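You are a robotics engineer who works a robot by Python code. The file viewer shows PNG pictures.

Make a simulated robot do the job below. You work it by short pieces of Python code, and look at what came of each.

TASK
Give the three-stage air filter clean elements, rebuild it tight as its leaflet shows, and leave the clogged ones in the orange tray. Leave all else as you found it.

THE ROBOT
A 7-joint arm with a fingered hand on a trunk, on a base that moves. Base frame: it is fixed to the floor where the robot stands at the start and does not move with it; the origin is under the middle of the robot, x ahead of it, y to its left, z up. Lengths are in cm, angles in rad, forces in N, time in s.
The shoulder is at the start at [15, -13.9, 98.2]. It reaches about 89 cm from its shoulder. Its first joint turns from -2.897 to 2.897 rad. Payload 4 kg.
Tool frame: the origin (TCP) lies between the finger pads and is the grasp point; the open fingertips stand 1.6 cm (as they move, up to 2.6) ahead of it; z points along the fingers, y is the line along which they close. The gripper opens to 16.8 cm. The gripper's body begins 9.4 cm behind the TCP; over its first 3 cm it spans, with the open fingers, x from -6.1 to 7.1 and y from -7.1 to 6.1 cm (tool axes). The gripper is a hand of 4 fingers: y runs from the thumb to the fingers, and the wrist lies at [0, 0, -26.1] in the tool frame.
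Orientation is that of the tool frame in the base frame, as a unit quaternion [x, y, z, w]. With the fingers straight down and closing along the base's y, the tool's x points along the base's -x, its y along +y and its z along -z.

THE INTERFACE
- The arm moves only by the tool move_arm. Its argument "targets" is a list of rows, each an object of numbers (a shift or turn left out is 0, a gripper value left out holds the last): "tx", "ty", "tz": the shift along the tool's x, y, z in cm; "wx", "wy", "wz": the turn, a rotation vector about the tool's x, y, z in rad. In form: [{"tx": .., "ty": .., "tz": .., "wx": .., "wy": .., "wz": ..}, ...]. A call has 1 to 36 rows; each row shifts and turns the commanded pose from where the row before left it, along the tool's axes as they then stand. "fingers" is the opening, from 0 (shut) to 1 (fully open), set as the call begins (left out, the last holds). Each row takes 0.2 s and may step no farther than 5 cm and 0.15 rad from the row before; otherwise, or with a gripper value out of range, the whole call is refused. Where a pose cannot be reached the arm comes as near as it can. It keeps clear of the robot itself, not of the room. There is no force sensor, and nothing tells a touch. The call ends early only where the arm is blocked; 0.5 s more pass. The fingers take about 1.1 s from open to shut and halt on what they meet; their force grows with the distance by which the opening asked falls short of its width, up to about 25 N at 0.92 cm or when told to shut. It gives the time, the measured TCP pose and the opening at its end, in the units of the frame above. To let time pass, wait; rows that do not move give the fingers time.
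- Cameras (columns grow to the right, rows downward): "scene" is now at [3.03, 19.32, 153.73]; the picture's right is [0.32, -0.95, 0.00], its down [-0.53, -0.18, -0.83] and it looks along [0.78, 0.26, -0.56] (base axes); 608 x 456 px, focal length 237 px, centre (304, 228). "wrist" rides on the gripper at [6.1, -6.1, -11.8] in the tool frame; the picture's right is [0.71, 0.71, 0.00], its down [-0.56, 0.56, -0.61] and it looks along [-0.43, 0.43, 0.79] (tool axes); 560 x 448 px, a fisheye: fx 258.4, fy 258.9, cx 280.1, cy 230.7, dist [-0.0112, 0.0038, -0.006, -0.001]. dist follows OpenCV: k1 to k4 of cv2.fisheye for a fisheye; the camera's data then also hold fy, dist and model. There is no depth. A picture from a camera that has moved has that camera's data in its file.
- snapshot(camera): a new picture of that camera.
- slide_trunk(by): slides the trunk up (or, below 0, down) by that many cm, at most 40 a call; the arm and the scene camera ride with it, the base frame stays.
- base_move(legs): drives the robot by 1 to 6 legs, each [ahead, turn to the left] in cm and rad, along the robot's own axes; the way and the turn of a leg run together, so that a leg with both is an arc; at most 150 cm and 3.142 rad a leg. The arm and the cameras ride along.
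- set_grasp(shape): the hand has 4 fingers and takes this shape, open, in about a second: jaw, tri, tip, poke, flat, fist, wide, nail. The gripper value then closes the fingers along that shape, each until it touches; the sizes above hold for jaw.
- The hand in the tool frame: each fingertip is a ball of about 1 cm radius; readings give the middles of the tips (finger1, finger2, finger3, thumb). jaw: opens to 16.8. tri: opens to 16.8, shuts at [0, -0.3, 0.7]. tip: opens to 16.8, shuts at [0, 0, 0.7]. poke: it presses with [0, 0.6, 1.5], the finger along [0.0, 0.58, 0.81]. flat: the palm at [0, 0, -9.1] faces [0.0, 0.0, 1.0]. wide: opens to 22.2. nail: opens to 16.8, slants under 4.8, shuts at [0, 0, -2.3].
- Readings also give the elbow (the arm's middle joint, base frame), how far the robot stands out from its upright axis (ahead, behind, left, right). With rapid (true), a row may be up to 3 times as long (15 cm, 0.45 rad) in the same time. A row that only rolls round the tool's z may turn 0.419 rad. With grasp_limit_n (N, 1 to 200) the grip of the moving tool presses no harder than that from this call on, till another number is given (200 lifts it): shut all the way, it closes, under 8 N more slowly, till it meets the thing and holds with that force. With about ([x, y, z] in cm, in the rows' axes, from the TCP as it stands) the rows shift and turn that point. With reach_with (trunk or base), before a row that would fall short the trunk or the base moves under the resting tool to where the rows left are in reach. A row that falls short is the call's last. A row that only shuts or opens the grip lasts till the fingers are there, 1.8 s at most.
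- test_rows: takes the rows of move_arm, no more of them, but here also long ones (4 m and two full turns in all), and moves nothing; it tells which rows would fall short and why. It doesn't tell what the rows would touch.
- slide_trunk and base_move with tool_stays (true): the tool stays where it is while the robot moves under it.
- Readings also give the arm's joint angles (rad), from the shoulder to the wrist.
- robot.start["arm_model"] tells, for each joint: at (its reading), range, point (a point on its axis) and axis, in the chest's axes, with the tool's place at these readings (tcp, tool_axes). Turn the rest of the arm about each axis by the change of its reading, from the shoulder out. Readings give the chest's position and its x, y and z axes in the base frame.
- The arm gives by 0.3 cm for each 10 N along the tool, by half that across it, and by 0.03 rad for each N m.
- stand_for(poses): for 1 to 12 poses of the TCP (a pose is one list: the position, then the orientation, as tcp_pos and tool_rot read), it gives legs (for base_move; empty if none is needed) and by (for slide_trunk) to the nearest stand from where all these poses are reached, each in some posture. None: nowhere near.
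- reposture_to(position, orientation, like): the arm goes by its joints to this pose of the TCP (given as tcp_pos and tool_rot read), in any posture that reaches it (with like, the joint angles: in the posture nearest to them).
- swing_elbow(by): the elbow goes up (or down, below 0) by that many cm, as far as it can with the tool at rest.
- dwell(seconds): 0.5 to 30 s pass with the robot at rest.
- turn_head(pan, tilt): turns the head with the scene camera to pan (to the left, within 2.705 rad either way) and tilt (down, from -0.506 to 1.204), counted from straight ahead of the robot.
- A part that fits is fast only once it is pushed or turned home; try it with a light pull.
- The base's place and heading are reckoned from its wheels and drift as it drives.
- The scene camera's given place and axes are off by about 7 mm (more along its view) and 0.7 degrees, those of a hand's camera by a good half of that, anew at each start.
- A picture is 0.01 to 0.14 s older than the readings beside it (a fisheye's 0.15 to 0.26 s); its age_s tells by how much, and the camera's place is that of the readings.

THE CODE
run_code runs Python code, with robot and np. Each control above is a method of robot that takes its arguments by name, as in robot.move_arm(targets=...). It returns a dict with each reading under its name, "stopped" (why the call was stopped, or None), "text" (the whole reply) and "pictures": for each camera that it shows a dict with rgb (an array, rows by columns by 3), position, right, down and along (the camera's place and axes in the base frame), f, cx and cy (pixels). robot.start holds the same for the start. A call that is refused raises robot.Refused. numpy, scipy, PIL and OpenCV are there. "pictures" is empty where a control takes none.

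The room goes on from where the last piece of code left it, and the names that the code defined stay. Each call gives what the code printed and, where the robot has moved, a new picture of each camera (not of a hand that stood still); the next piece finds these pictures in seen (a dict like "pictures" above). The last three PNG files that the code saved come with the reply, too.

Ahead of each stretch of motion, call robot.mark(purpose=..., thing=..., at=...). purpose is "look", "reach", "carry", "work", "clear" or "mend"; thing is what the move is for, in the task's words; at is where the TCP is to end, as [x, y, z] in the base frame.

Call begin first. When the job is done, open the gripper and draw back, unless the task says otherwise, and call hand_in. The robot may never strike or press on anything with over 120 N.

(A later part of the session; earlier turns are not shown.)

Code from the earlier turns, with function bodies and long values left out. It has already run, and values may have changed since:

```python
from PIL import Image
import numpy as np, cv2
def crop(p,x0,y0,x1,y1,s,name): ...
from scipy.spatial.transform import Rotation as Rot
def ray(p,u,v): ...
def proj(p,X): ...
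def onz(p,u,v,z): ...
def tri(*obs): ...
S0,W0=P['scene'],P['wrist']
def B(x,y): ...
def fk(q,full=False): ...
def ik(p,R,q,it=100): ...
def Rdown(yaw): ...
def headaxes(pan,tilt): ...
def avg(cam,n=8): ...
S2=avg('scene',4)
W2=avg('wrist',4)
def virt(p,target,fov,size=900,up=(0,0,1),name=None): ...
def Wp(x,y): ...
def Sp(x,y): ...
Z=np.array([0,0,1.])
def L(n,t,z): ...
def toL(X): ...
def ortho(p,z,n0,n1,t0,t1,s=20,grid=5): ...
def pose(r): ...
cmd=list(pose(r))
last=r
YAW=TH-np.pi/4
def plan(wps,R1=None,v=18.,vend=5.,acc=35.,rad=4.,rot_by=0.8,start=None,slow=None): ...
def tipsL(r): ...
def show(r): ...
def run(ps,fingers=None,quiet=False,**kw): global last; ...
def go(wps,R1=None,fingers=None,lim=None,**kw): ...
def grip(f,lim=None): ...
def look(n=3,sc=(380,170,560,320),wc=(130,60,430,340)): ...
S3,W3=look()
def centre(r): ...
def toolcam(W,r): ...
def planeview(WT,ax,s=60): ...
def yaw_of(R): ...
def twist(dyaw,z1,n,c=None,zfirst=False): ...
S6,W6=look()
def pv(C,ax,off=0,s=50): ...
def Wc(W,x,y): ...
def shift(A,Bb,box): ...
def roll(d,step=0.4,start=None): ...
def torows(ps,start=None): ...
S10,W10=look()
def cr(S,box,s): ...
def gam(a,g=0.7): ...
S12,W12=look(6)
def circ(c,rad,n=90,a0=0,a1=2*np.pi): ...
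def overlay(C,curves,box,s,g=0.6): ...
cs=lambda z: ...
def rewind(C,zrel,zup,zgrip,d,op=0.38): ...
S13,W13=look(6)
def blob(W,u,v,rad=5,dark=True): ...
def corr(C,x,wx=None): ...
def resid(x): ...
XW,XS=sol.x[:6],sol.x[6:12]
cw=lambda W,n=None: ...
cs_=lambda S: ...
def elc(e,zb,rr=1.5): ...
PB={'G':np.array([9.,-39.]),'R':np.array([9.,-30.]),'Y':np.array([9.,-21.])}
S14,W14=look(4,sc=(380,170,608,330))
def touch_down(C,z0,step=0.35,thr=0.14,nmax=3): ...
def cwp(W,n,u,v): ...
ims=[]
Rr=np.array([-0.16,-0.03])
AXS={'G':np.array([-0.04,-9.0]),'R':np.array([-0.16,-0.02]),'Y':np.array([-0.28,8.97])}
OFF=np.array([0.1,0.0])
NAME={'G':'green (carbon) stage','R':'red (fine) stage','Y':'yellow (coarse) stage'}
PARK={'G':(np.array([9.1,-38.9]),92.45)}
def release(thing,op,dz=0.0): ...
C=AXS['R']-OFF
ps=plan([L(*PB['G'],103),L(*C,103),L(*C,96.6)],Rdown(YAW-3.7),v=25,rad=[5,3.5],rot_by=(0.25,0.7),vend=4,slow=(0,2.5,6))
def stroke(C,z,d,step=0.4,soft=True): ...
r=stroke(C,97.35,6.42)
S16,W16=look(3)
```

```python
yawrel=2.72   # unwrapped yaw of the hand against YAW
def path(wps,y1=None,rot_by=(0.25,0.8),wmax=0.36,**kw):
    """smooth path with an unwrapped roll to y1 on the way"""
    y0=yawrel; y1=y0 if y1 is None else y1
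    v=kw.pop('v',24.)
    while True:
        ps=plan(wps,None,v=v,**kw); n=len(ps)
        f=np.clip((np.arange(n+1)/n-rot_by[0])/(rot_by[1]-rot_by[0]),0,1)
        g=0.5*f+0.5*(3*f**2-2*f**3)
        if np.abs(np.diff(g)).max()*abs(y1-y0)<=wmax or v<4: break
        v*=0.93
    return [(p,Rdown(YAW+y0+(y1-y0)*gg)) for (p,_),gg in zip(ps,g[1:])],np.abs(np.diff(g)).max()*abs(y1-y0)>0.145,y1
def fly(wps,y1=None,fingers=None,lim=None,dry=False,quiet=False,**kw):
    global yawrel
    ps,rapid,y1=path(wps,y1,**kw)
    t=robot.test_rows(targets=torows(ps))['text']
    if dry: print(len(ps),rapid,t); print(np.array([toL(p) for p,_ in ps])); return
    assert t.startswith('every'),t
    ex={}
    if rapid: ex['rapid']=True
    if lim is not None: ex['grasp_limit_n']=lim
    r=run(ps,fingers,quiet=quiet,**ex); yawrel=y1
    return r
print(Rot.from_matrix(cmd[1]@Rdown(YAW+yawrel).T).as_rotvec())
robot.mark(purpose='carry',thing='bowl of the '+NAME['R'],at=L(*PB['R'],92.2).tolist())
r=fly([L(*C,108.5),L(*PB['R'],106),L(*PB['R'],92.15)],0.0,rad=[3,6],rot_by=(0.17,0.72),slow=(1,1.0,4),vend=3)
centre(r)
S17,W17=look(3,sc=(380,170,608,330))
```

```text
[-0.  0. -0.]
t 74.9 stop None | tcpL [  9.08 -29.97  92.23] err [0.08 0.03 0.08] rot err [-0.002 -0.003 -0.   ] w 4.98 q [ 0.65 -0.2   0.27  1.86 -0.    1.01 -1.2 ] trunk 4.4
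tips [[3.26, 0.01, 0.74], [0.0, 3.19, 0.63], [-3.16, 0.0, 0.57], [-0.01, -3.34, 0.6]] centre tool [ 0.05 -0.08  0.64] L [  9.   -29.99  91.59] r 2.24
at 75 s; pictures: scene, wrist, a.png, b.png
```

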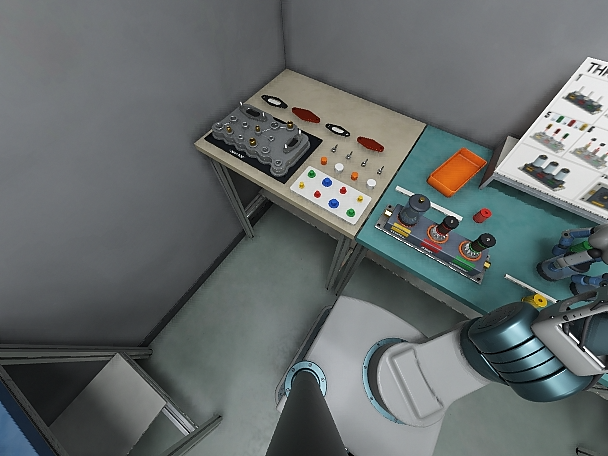

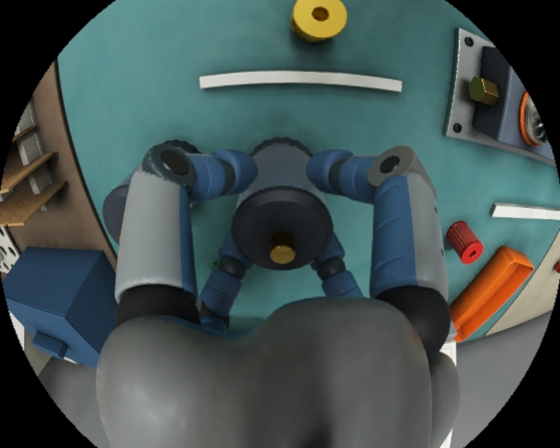

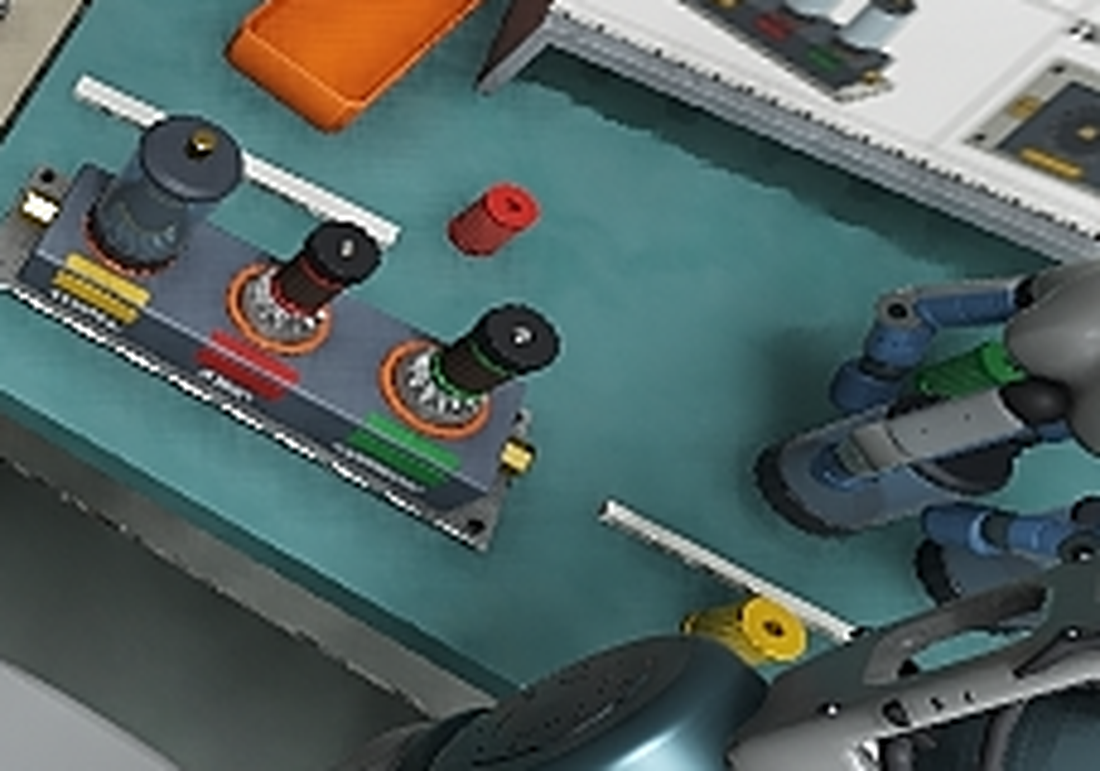

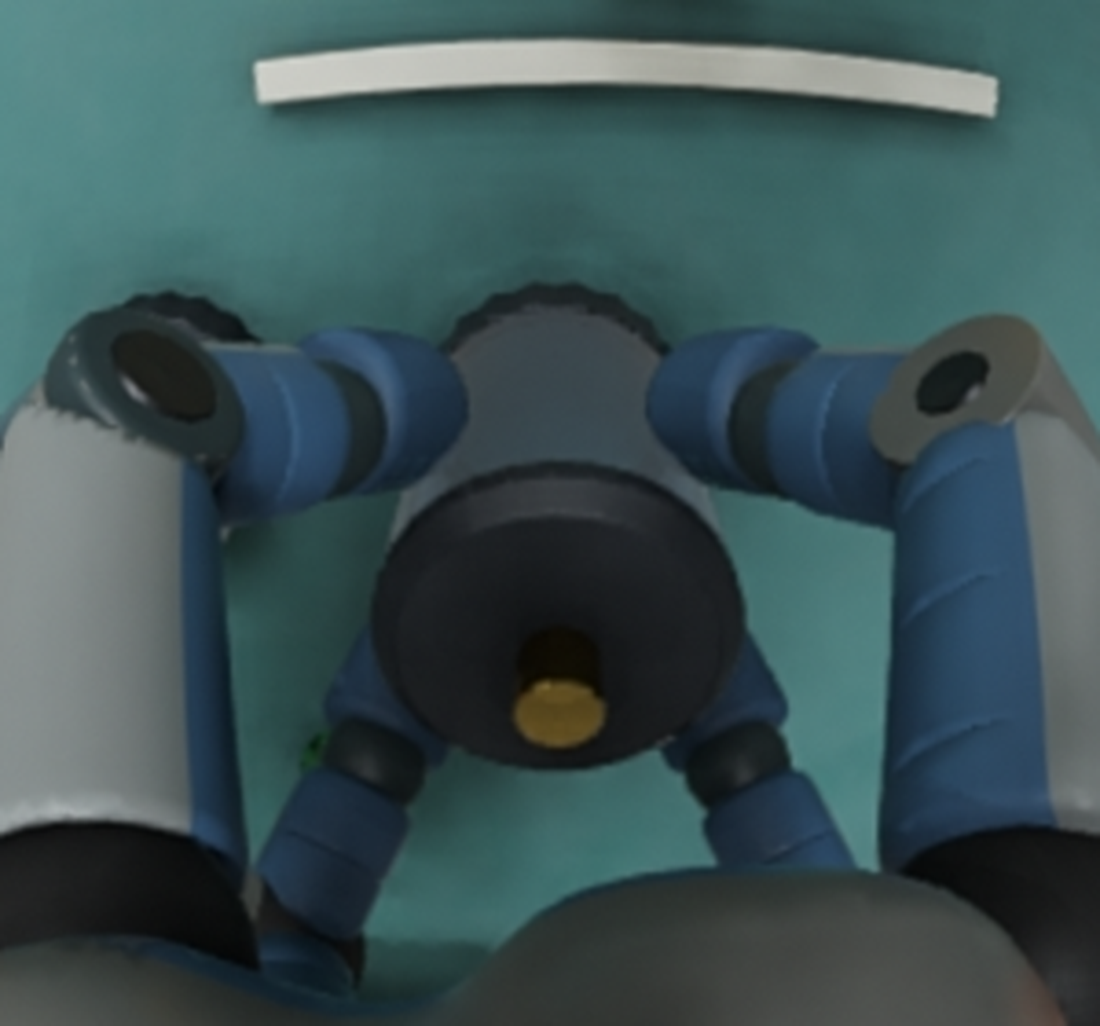

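```python
PARK['R']=(np.array([9.0,-30.0]),92.25)
C=AXS['Y']-OFF
ps,rp,_=path([L(*PB['R'],103),L(*C,103),L(*C,96.6)],-3.48,v=25,rad=[5,3.5],rot_by=(0.15,0.75),vend=4,slow=(0,2.5,6))
pp=ps+roll(6.42,start=ps[-1]); t=robot.test_rows(targets=torows(pp))['text']; print(len(ps),len(pp),t)
assert t.startswith('every')
release('bowl of the '+NAME['R'],0.385,0.08)
robot.mark(purpose='reach',thing='bowl of the '+NAME['Y'],at=L(*C,96.6).tolist())
r=fly([L(*PB['R'],103),L(*C,103),L(*C,96.6)],-3.48,v=25,rad=[5,3.5],rot_by=(0.15,0.75),vend=4,slow=(0,2.5,6))
assert not r['stopped'] and np.linalg.norm(pose(r)[0]-cmd[0])<0.35
robot.mark(purpose='work',thing='bowl of the '+NAME['Y'],at=L(*C,97.4).tolist())
r=grip(0.0); centre(r)
r=stroke(C,96.75,6.42)
r=rewind(C,96.75,98.2,96.8,-6.42,0.385); centre(r); zg=r['tcp_pos'][2]
r=stroke(C,97.35,6.42); centre(r); yawrel+=6.42
S18,W18=look(3)
```

```text
Traceback (most recent call last):
  File "code36", line 5, in <module>
    pp=ps+roll(6.42,start=ps[-1]); t=robot.test_rows(targets=torows(pp))['text']; print(len(ps),len(pp),t)
                                     ~~~~~~~~~~~~~~~^^^^^^^^^^^^^^^^^^^^
Refused: the rows must be a list of 1 to 36 entries
at 75 s; pictures: none, as the robot has not moved
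```

```python
pp=ps[1::2]+[ps[-1]]+roll(6.42,0.8,start=ps[-1]); t=robot.test_rows(targets=torows(pp))['text']; print(len(ps),len(pp),t)
assert t.startswith('every')
release('bowl of the '+NAME['R'],0.385,0.08)
robot.mark(purpose='reach',thing='bowl of the '+NAME['Y'],at=L(*C,96.6).tolist())
r=fly([L(*PB['R'],103),L(*C,103),L(*C,96.6)],-3.48,v=25,rad=[5,3.5],rot_by=(0.15,0.75),vend=4,slow=(0,2.5,6))
assert not r['stopped'] and np.linalg.norm(pose(r)[0]-cmd[0])<0.35
robot.mark(purpose='work',thing='bowl of the '+NAME['Y'],at=L(*C,97.4).tolist())
r=grip(0.0); centre(r)
r=stroke(C,96.75,6.42)
r=rewind(C,96.75,98.2,96.8,-6.42,0.385); centre(r); zg=r['tcp_pos'][2]
r=stroke(C,97.35,6.42); centre(r); yawrel+=6.42
S18,W18=look(3)
```

```text
21 20 every row is in reach
fingertips at the last pose, as now bent (base frame): [[56.9, 30.2, 96.0], [52.4, 29.4, 96.1], [51.5, 33.9, 96.1], [56.0, 34.8, 96.1]]
t 80.6 stop None | tcpL [-0.3   8.9  96.57] err [ 0.08 -0.07 -0.03] rot err [-0.001 -0.004 -0.006] w 6.28 q [-0.63  0.49 -0.22  2.26  0.    1.09  2.87] trunk 4.4
t 81.7 stop None | tcpL [-0.29  8.9  96.56] err [ 0.09 -0.07 -0.04] rot err [-0.001 -0.004 -0.004] w 4.94 q [-0.63  0.49 -0.22  2.26  0.    1.09  2.87] trunk 4.4
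tips [[3.31, 0.04, 0.74], [0.01, 3.25, 0.63], [-3.35, 0.03, 0.67], [0.0, -3.44, 0.58]] centre tool [-0.02 -0.1   0.66] L [-0.21  8.96 95.91] r 2.34
t 85.8 stop None | tcpL [-0.3   8.93 96.8 ] err [ 0.08 -0.04  0.05] rot err [ 0.002 -0.004  0.001] w 4.98 q [ 0.29 -0.97 -0.08  2.12  0.    1.09 -3.01] trunk 4.4
t 92.8 stop None | tcpL [-0.29  9.08 96.81] err [0.09 0.11 0.01] rot err [ 0.001 -0.001 -0.008] w 5.2 q [-0.62  0.48 -0.22  2.26 -0.    1.1   2.88] trunk 4.4
tips [[3.24, -0.01, 0.63], [-0.01, 3.28, 0.57], [-3.42, 0.05, 0.57], [-0.03, -3.3, 0.54]] centre tool [-0.09 -0.01  0.58] L [-0.32  9.16 96.23] r 2.31
t 97.0 stop None | tcpL [-0.28  8.97 97.51] err [0.1  0.   0.16] rot err [ 0.003  0.    -0.003] w 5.24 q [ 0.29 -0.96 -0.09  2.1  -0.    1.12 -3.01] trunk 4.4
tips [[3.24, -0.01, 0.63], [-0.01, 3.28, 0.57], [-3.37, 0.02, 0.57], [-0.03, -3.3, 0.54]] centre tool [-0.07 -0.01  0.58] L [-0.31  9.03 96.93] r 2.3
at 97 s; pictures: scene, wrist, a.png, b.png
```

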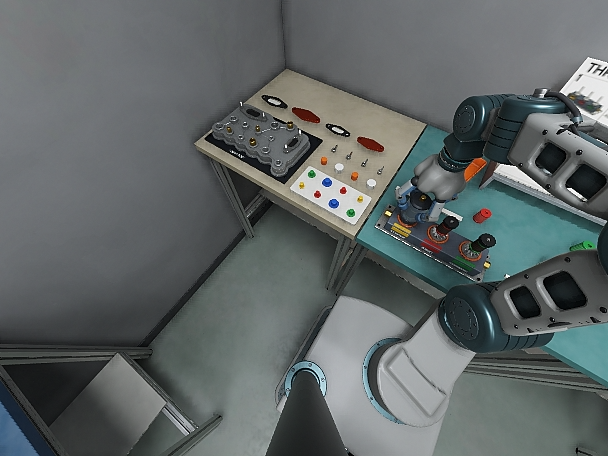

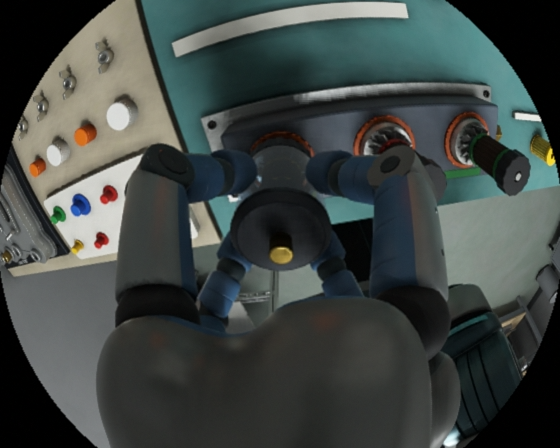

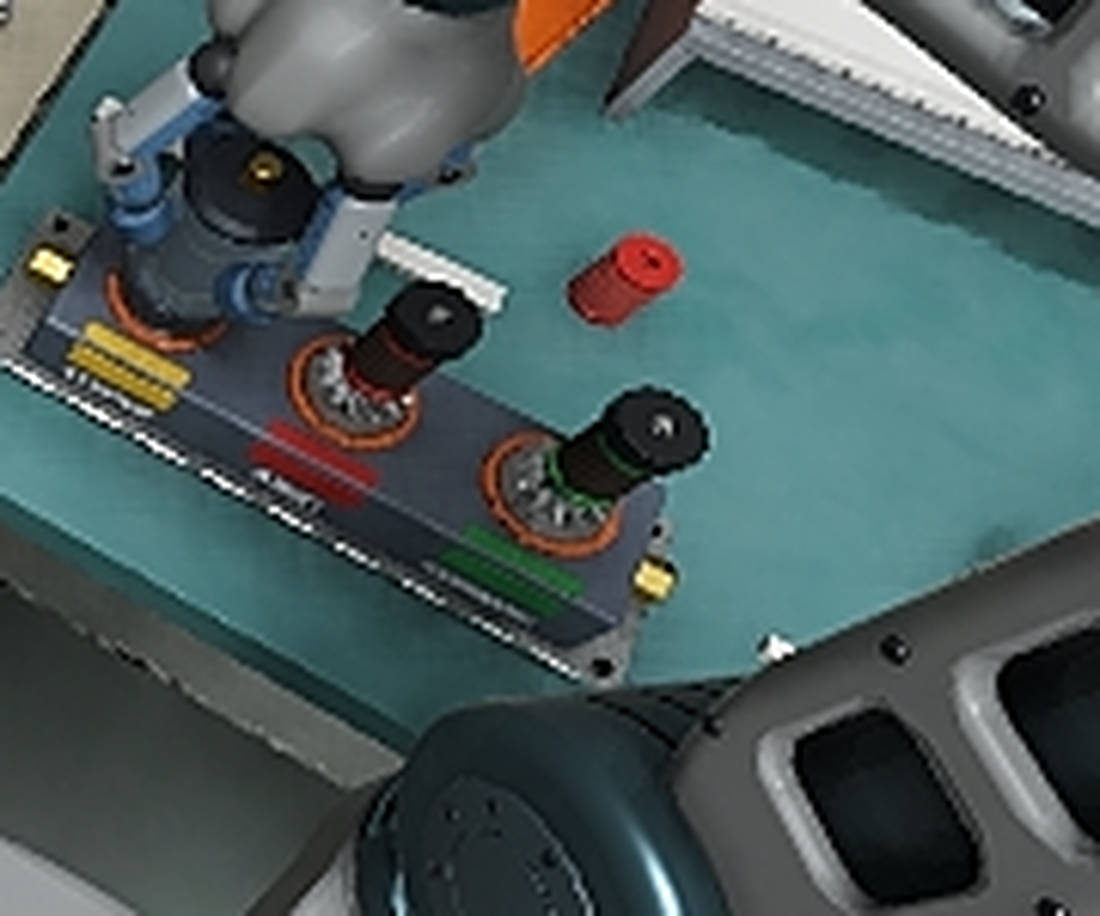

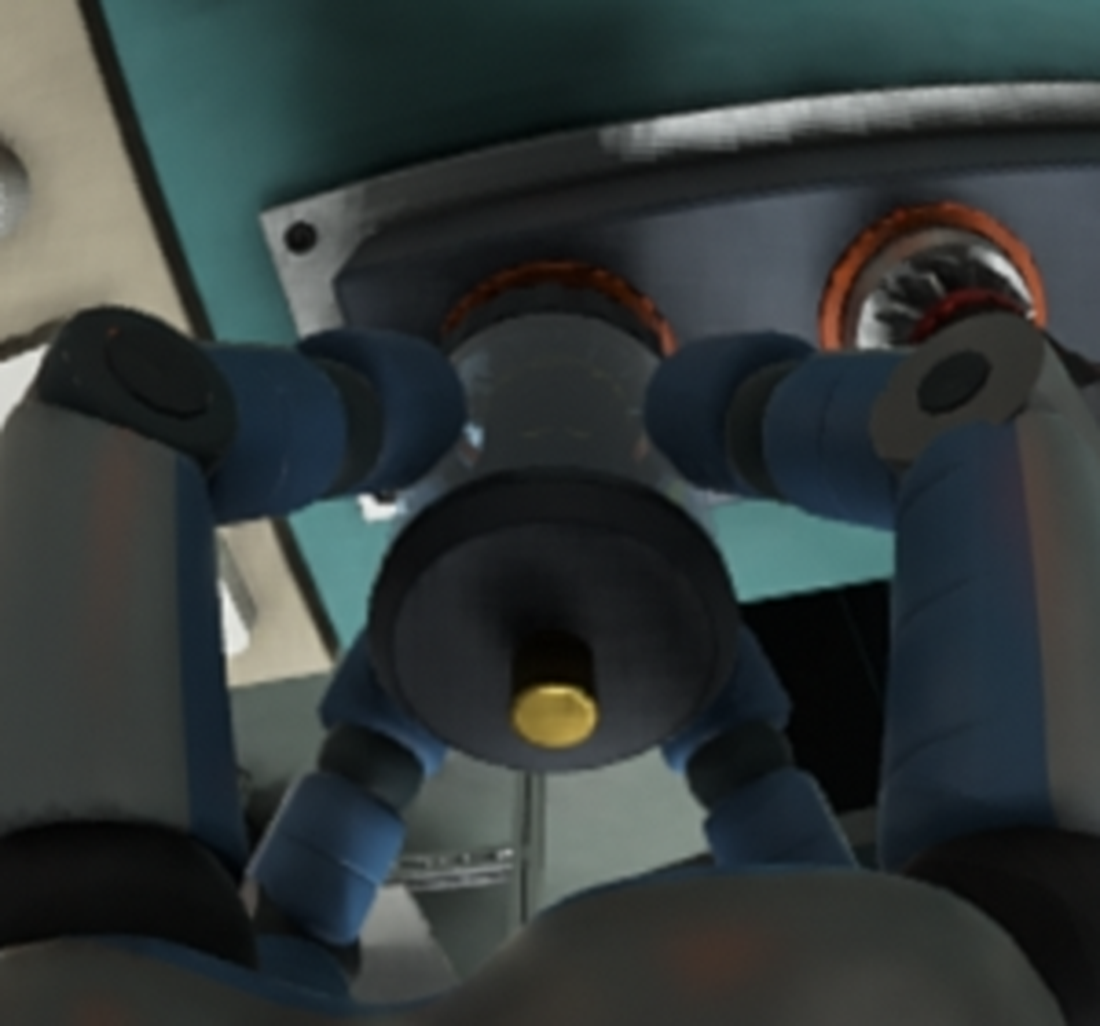

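```python
robot.mark(purpose='carry',thing='bowl of the '+NAME['Y'],at=L(*PB['Y'],92.2).tolist())
r=fly([L(*C,108.5),L(*PB['Y'],106.5),L(*PB['Y'],92.2)],0.0,rad=[3,6],rot_by=(0.17,0.72),slow=(1,1.0,4),vend=3)
c=centre(r); p,R=pose(r); PARK['Y']=(toL(p+R@c)[:2],p[2])
S19,W19=look(6,sc=(380,170,608,330))
g=AXS['G']
def stack(c): return [circ(L(*c,95.5),1.8,50),circ(L(*c,95.5),0.3,12),circ(L(*c,94.5),1.8,50),circ(L(*c,90.7),1.52,40),circ(L(*c,88.7),2.8,60)]
ims=[]
for W,k in ((W14,'G'),(W18,'G'),(W16,'G'),(W19,'G')):
    V=virt(cw(W),L(*AXS[k],92),2*np.arctan(6/np.linalg.norm(W['position']-L(*AXS[k],92))),600)
    ims.append(overlay(V,stack(AXS[k]),(0,0,600,600),1,0.55))
Image.fromarray(np.vstack([np.hstack(ims[:2]),np.hstack(ims[2:])])).save('b.png')
Image.fromarray(overlay(cs_(S19),stack(AXS['G'])+stack(AXS['R'])+stack(AXS['Y']),(390,190,510,270),11,0.6)).save('c.png')
```

```text
t 101.2 stop None | tcpL [  8.88 -20.98  92.23] err [-0.12  0.02  0.03] rot err [-0.001 -0.004 -0.002] w 5.24 q [ 0.46 -0.17  0.15  2.03 -0.    0.96 -1.04] trunk 4.4
tips [[3.24, -0.02, 0.55], [-0.01, 3.28, 0.57], [-3.37, 0.02, 0.57], [-0.03, -3.3, 0.54]] centre tool [-0.07 -0.01  0.56] L [  8.93 -21.03  91.67] r 2.3
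at 101 s; pictures: scene, wrist, a.png, b.png, c.png
```

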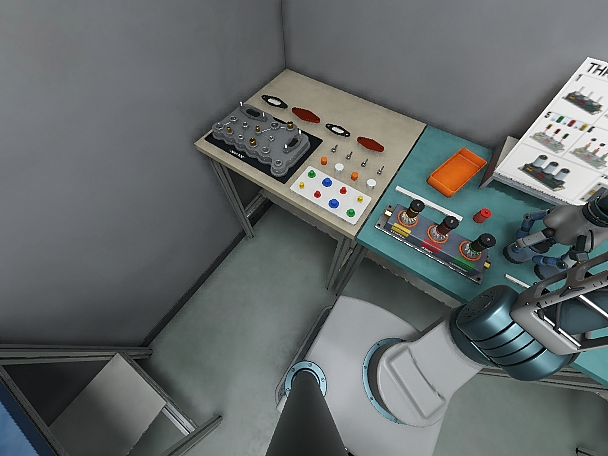

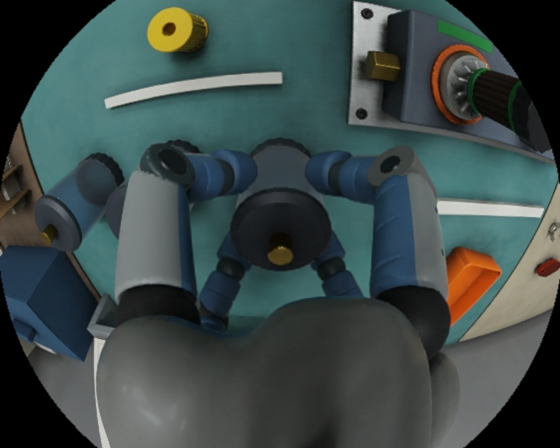

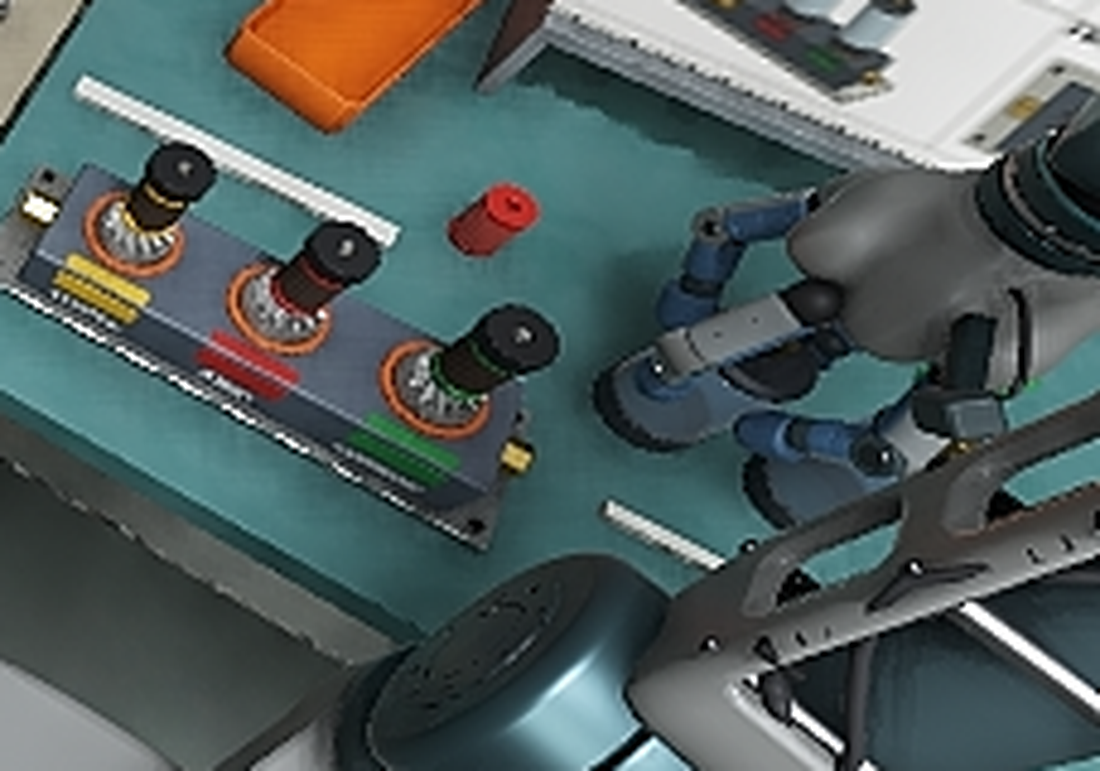

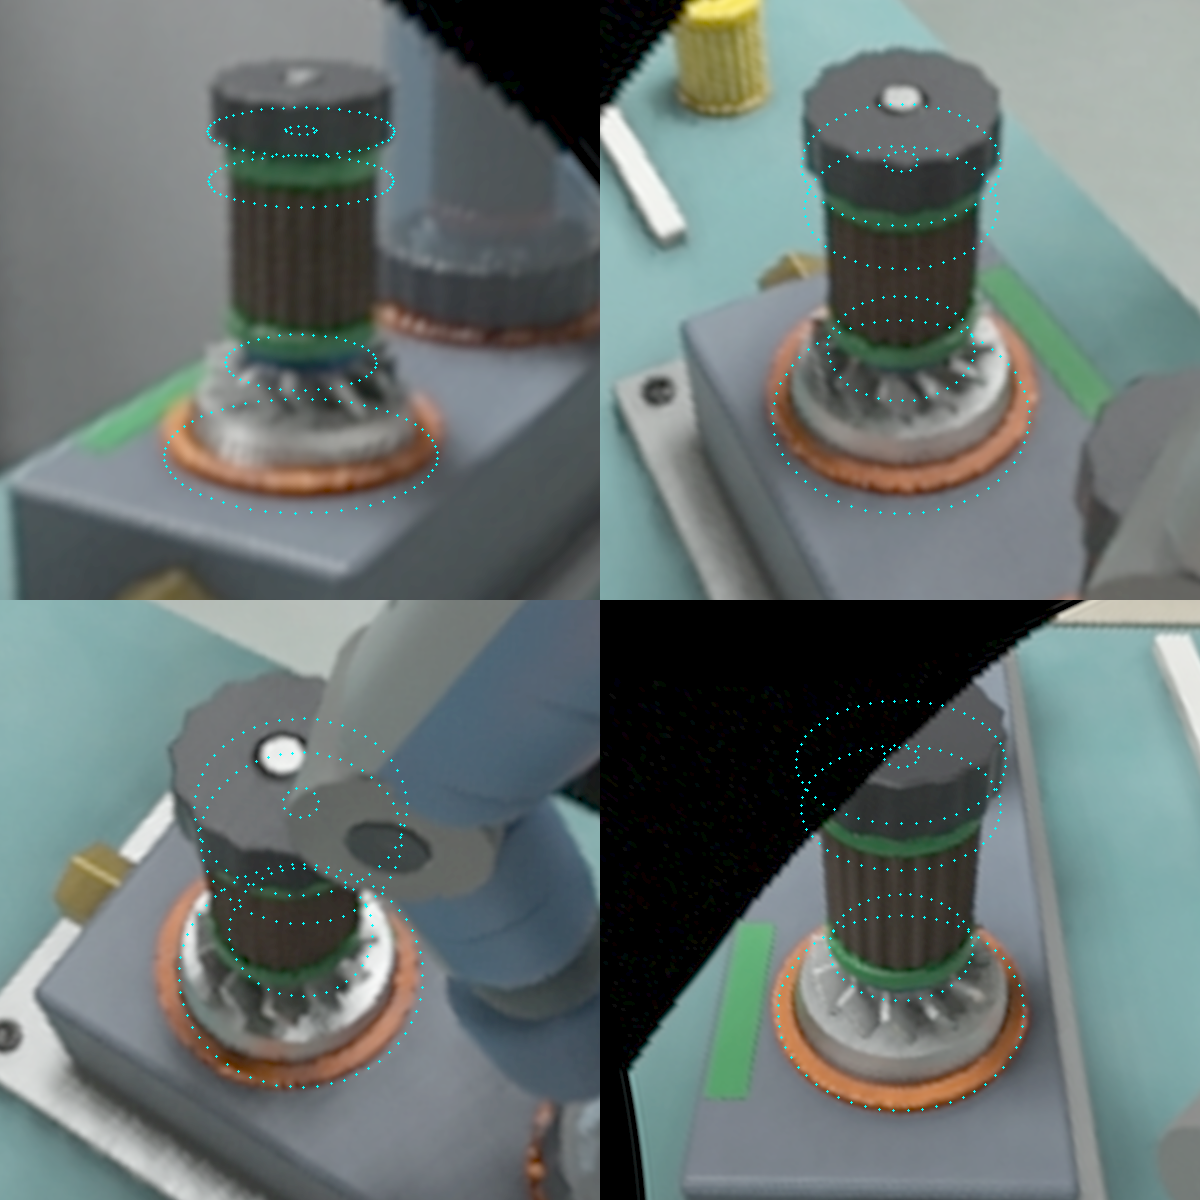

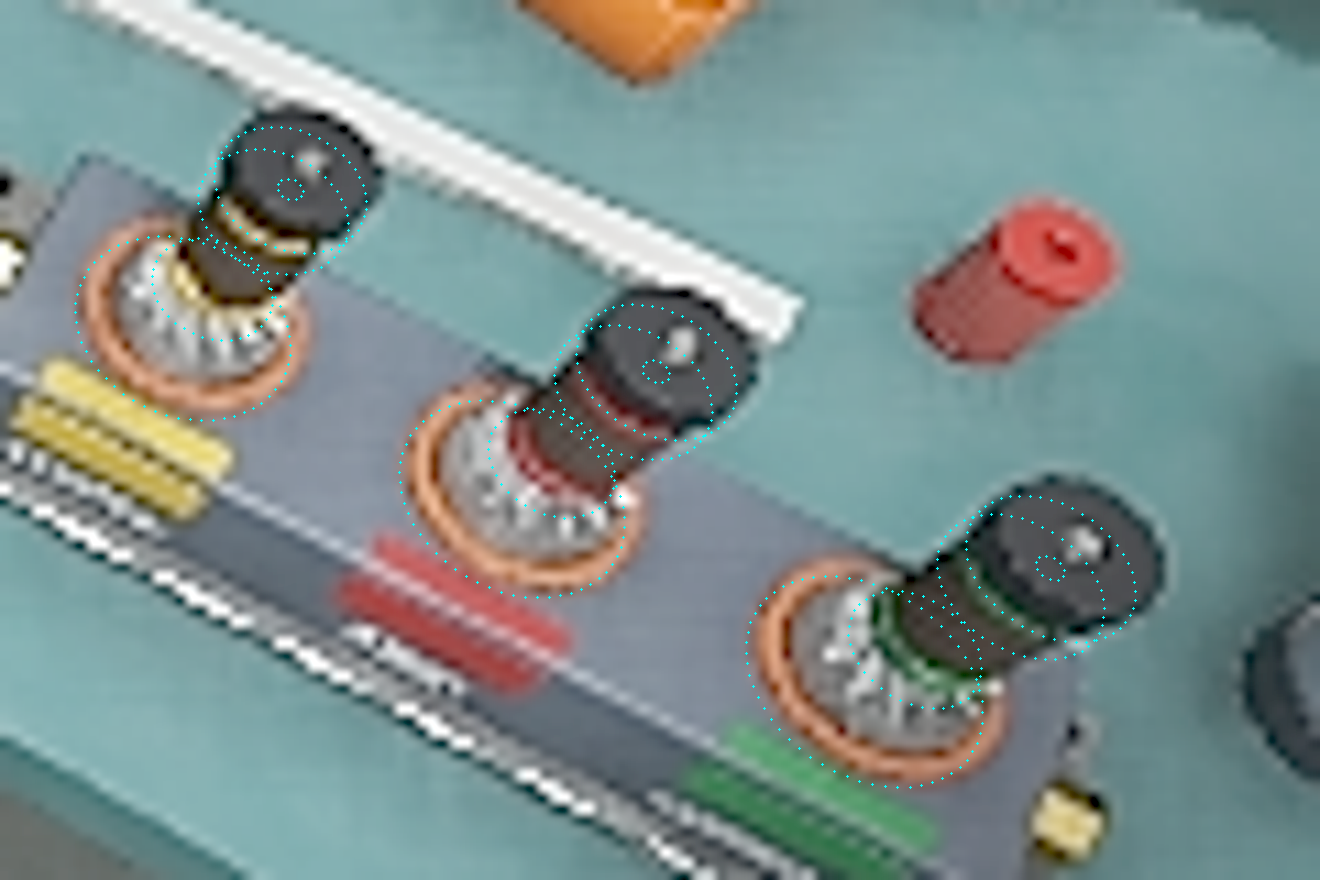

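```python
def sph(C,c,rad,n=40):
    d=c-C['position']; D=np.linalg.norm(d); d/=D; a=np.cross(d,[1,0.3,0]); a/=np.linalg.norm(a); b=np.cross(d,a)
    t=np.linspace(0,2*np.pi,n); rr=rad*np.sqrt(1-rad**2/D**2)
    return c-d*rad**2/D+rr*(np.cos(t)[:,None]*a+np.sin(t)[:,None]*b)
nom=dict(position=np.array([6.1,-6.1,-11.8]),right=np.array([.7071,.7071,0]),along=np.array([-0.433,0.433,0.7906]))
WT0=toolcam(W0,robot.start); print(WT0['position'],toolcam(W19,last)['position'])
ims=[]
for W,rad in ((W2,9.3),(W3,5.22),(W19,3.3)):
    Ct=dict(WT0); Ct['rgb']=W['rgb']; Ct=corr(Ct,XW); row=[]
    for c in ([rad,0,.68],[0,-rad,.68],[0,rad,.68],[-rad,0,.68]):
        c=np.array(c); u,v=proj(Ct,c).round().astype(int)
        row.append(overlay(Ct,[sph(Ct,c,1.0)],(u-32,v-32,u+32,v+32),5,0.55))
    ims.append(np.hstack(row))
Image.fromarray(np.vstack(ims)).save('a.png')
def stack(c): return [circ(L(*c,96.4),1.75,50),circ(L(*c,96.5),0.3,12),circ(L(*c,95.35),1.75,50),circ(L(*c,91.5),1.52,40),circ(L(*c,89.05),2.85,60)]
ims=[]
for W,k in ((W14,'G'),(W18,'G'),(W16,'G'),(W19,'G')):
    V=virt(cw(W),L(*AXS[k],93),2*np.arctan(6/np.linalg.norm(W['position']-L(*AXS[k],92))),600)
    ims.append(overlay(V,stack(AXS[k]),(0,0,600,600),1,0.55))
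Image.fromarray(np.vstack([np.hstack(ims[:2]),np.hstack(ims[2:])])).save('b.png')
```

```text
[  6.05        -6.21598754 -12.01245599] [  6.04532022  -6.19329551 -11.83848361]
at 101 s; pictures: a.png, b.png
```

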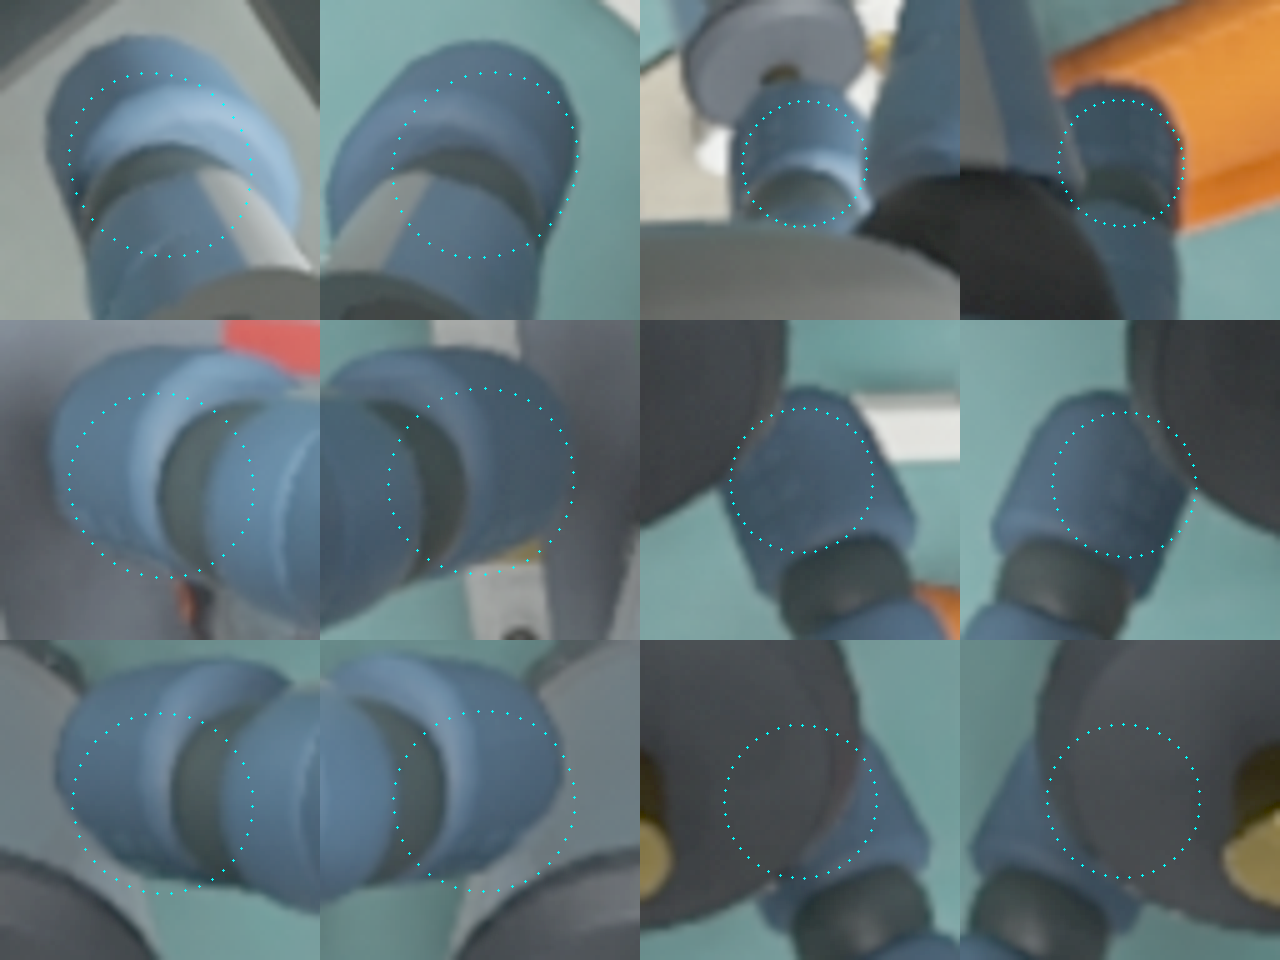

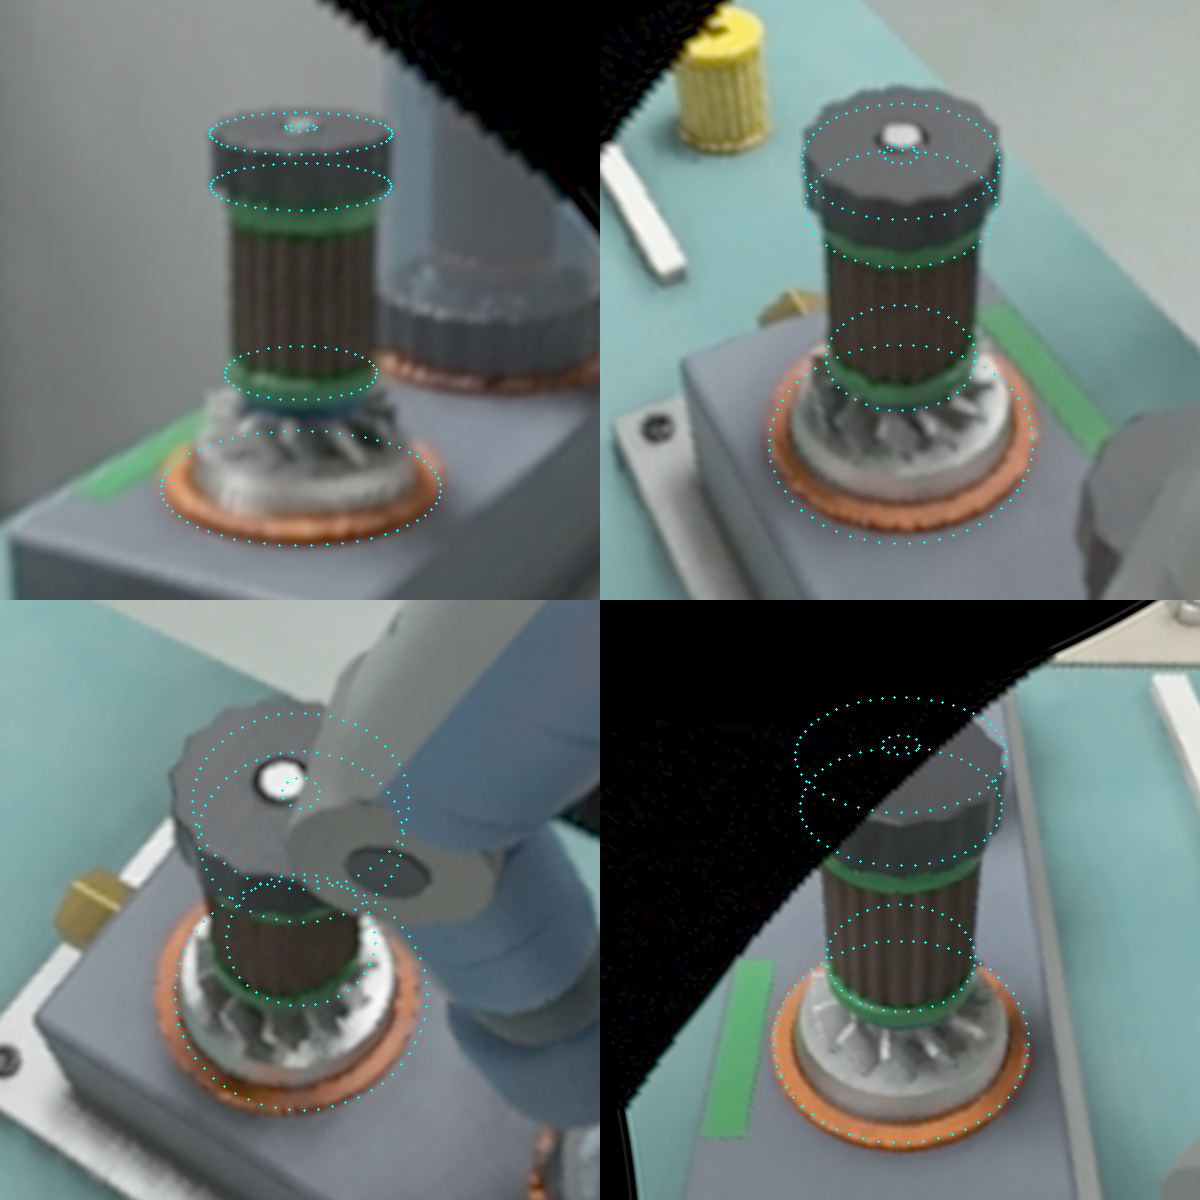

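```python
ims=[]
for W,n,X in ((W13,'W13',L(12,-5.5,85.3)),(W10,'W10',L(12,-5.5,85.3)),(W2,'W2',L(12,-5.5,85.3)),(W12,'W12',L(12,-5.5,85.3)),(W19,None,L(12,-5.5,85.3)),(W10,'W10',L(1.5,-21,85.3)),(W6,'W6',L(1.5,-21,85.3)),(W13,'W13',L(1.5,-21,85.3))):
    V=virt(cw(W,n),X,2*np.arctan(2.5/np.linalg.norm(W['position']-X)),350); ims.append(V)
VB=ims
Image.fromarray(gam(np.vstack([np.hstack([v['rgb'] for v in ims[:4]]),np.hstack([v['rgb'] for v in ims[4:]])]),0.8)).save('a.png')
Image.fromarray(np.vstack([ortho(cw(W,n),85.5,8,16,-10,20,45,1) for W,n in ((W10,'W10'),(W2,'W2'),(W18,None))])).save('b.png')
```

```text
at 101 s; pictures: a.png, b.png
```

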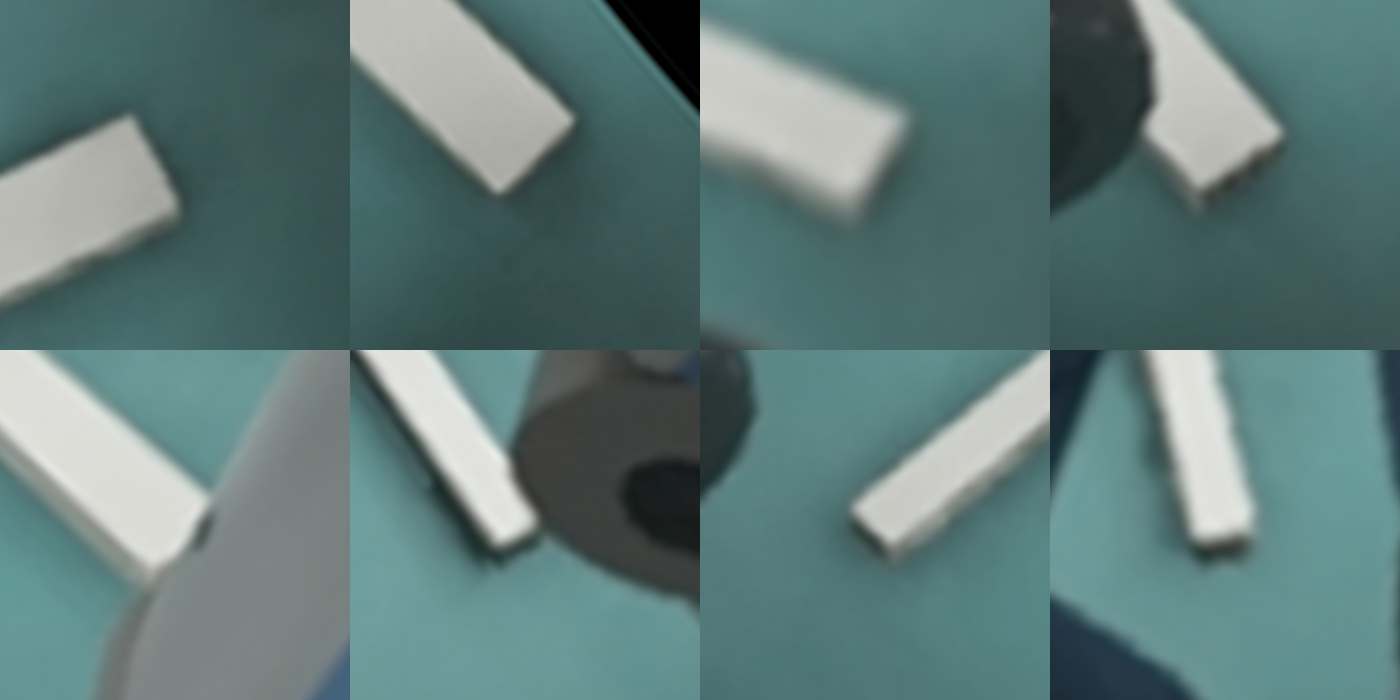

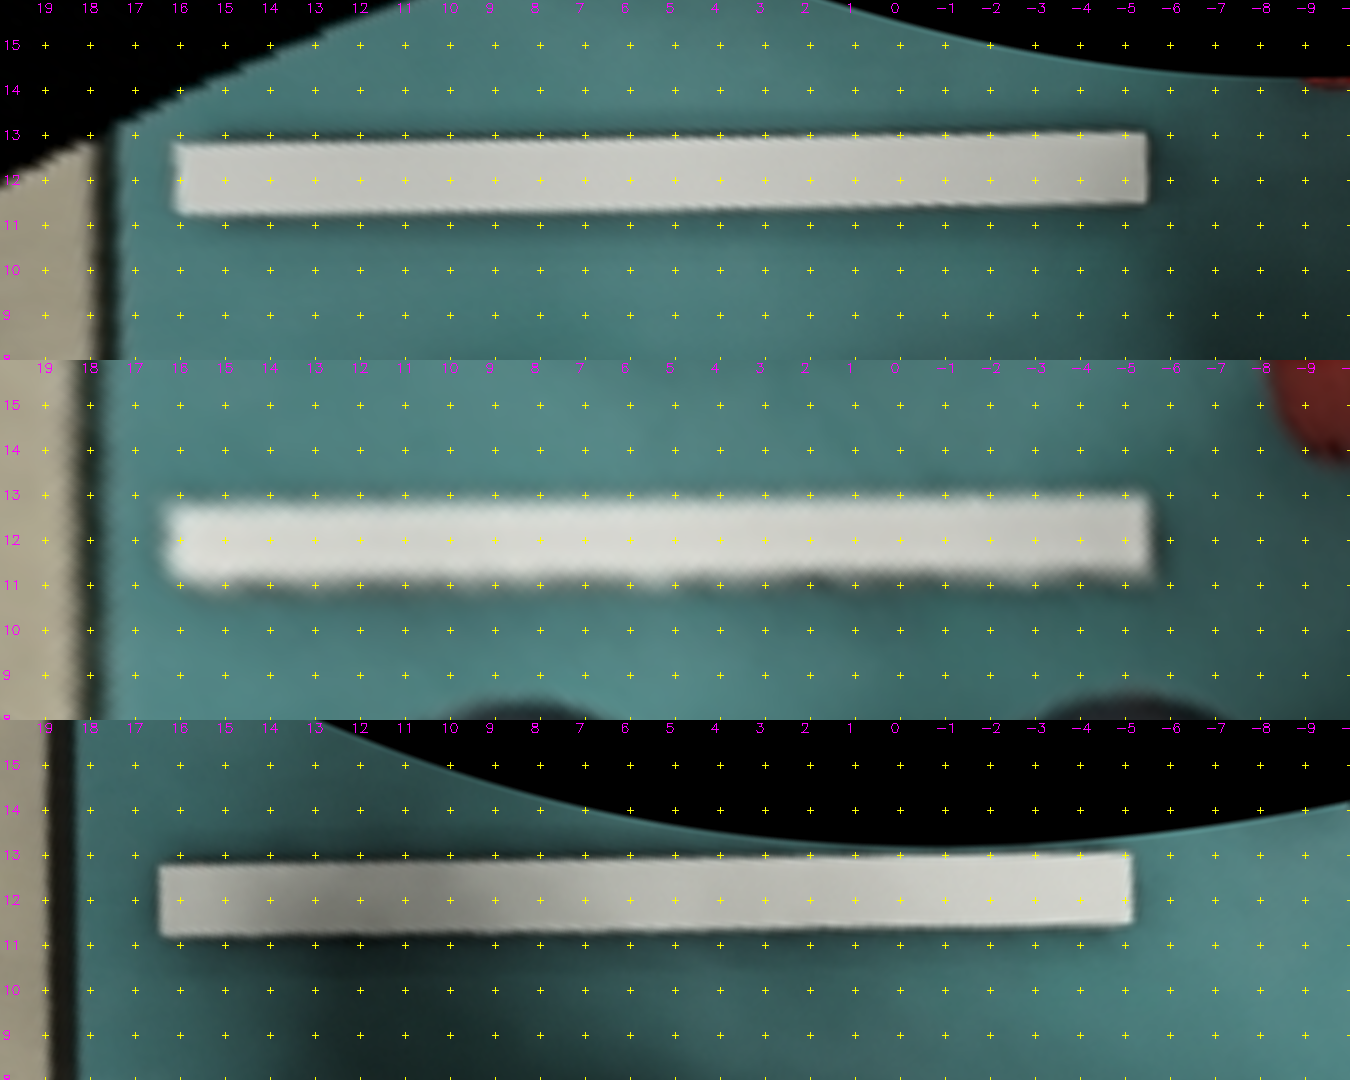

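```python
Y0={'G':-3.9,'R':-3.7,'Y':-3.48}
ZN=96.6
C=AXS['G']-OFF
release('bowl of the '+NAME['Y'],0.385,0.03)
robot.mark(purpose='reach',thing='black nut of the '+NAME['G'],at=L(*C,ZN).tolist())
r=fly([L(*PB['Y'],101.5),L(*C,101.5),L(*C,ZN)],Y0['G'],v=20,rad=[4,3],rot_by=(0.15,0.95),vend=4,slow=(0,1.5,5),wmax=0.42)
S20,W20=look(3)
```

```text
t 105.8 stop None | tcpL [-0.23 -8.96 96.82] err [-0.09  0.04  0.22] rot err [ 0.002 -0.006 -0.005] w 6.55 q [-0.33  0.76 -0.25  2.29 -0.01  1.1   2.73] trunk 4.4
at 106 s; pictures: scene, wrist, a.png, b.png
```

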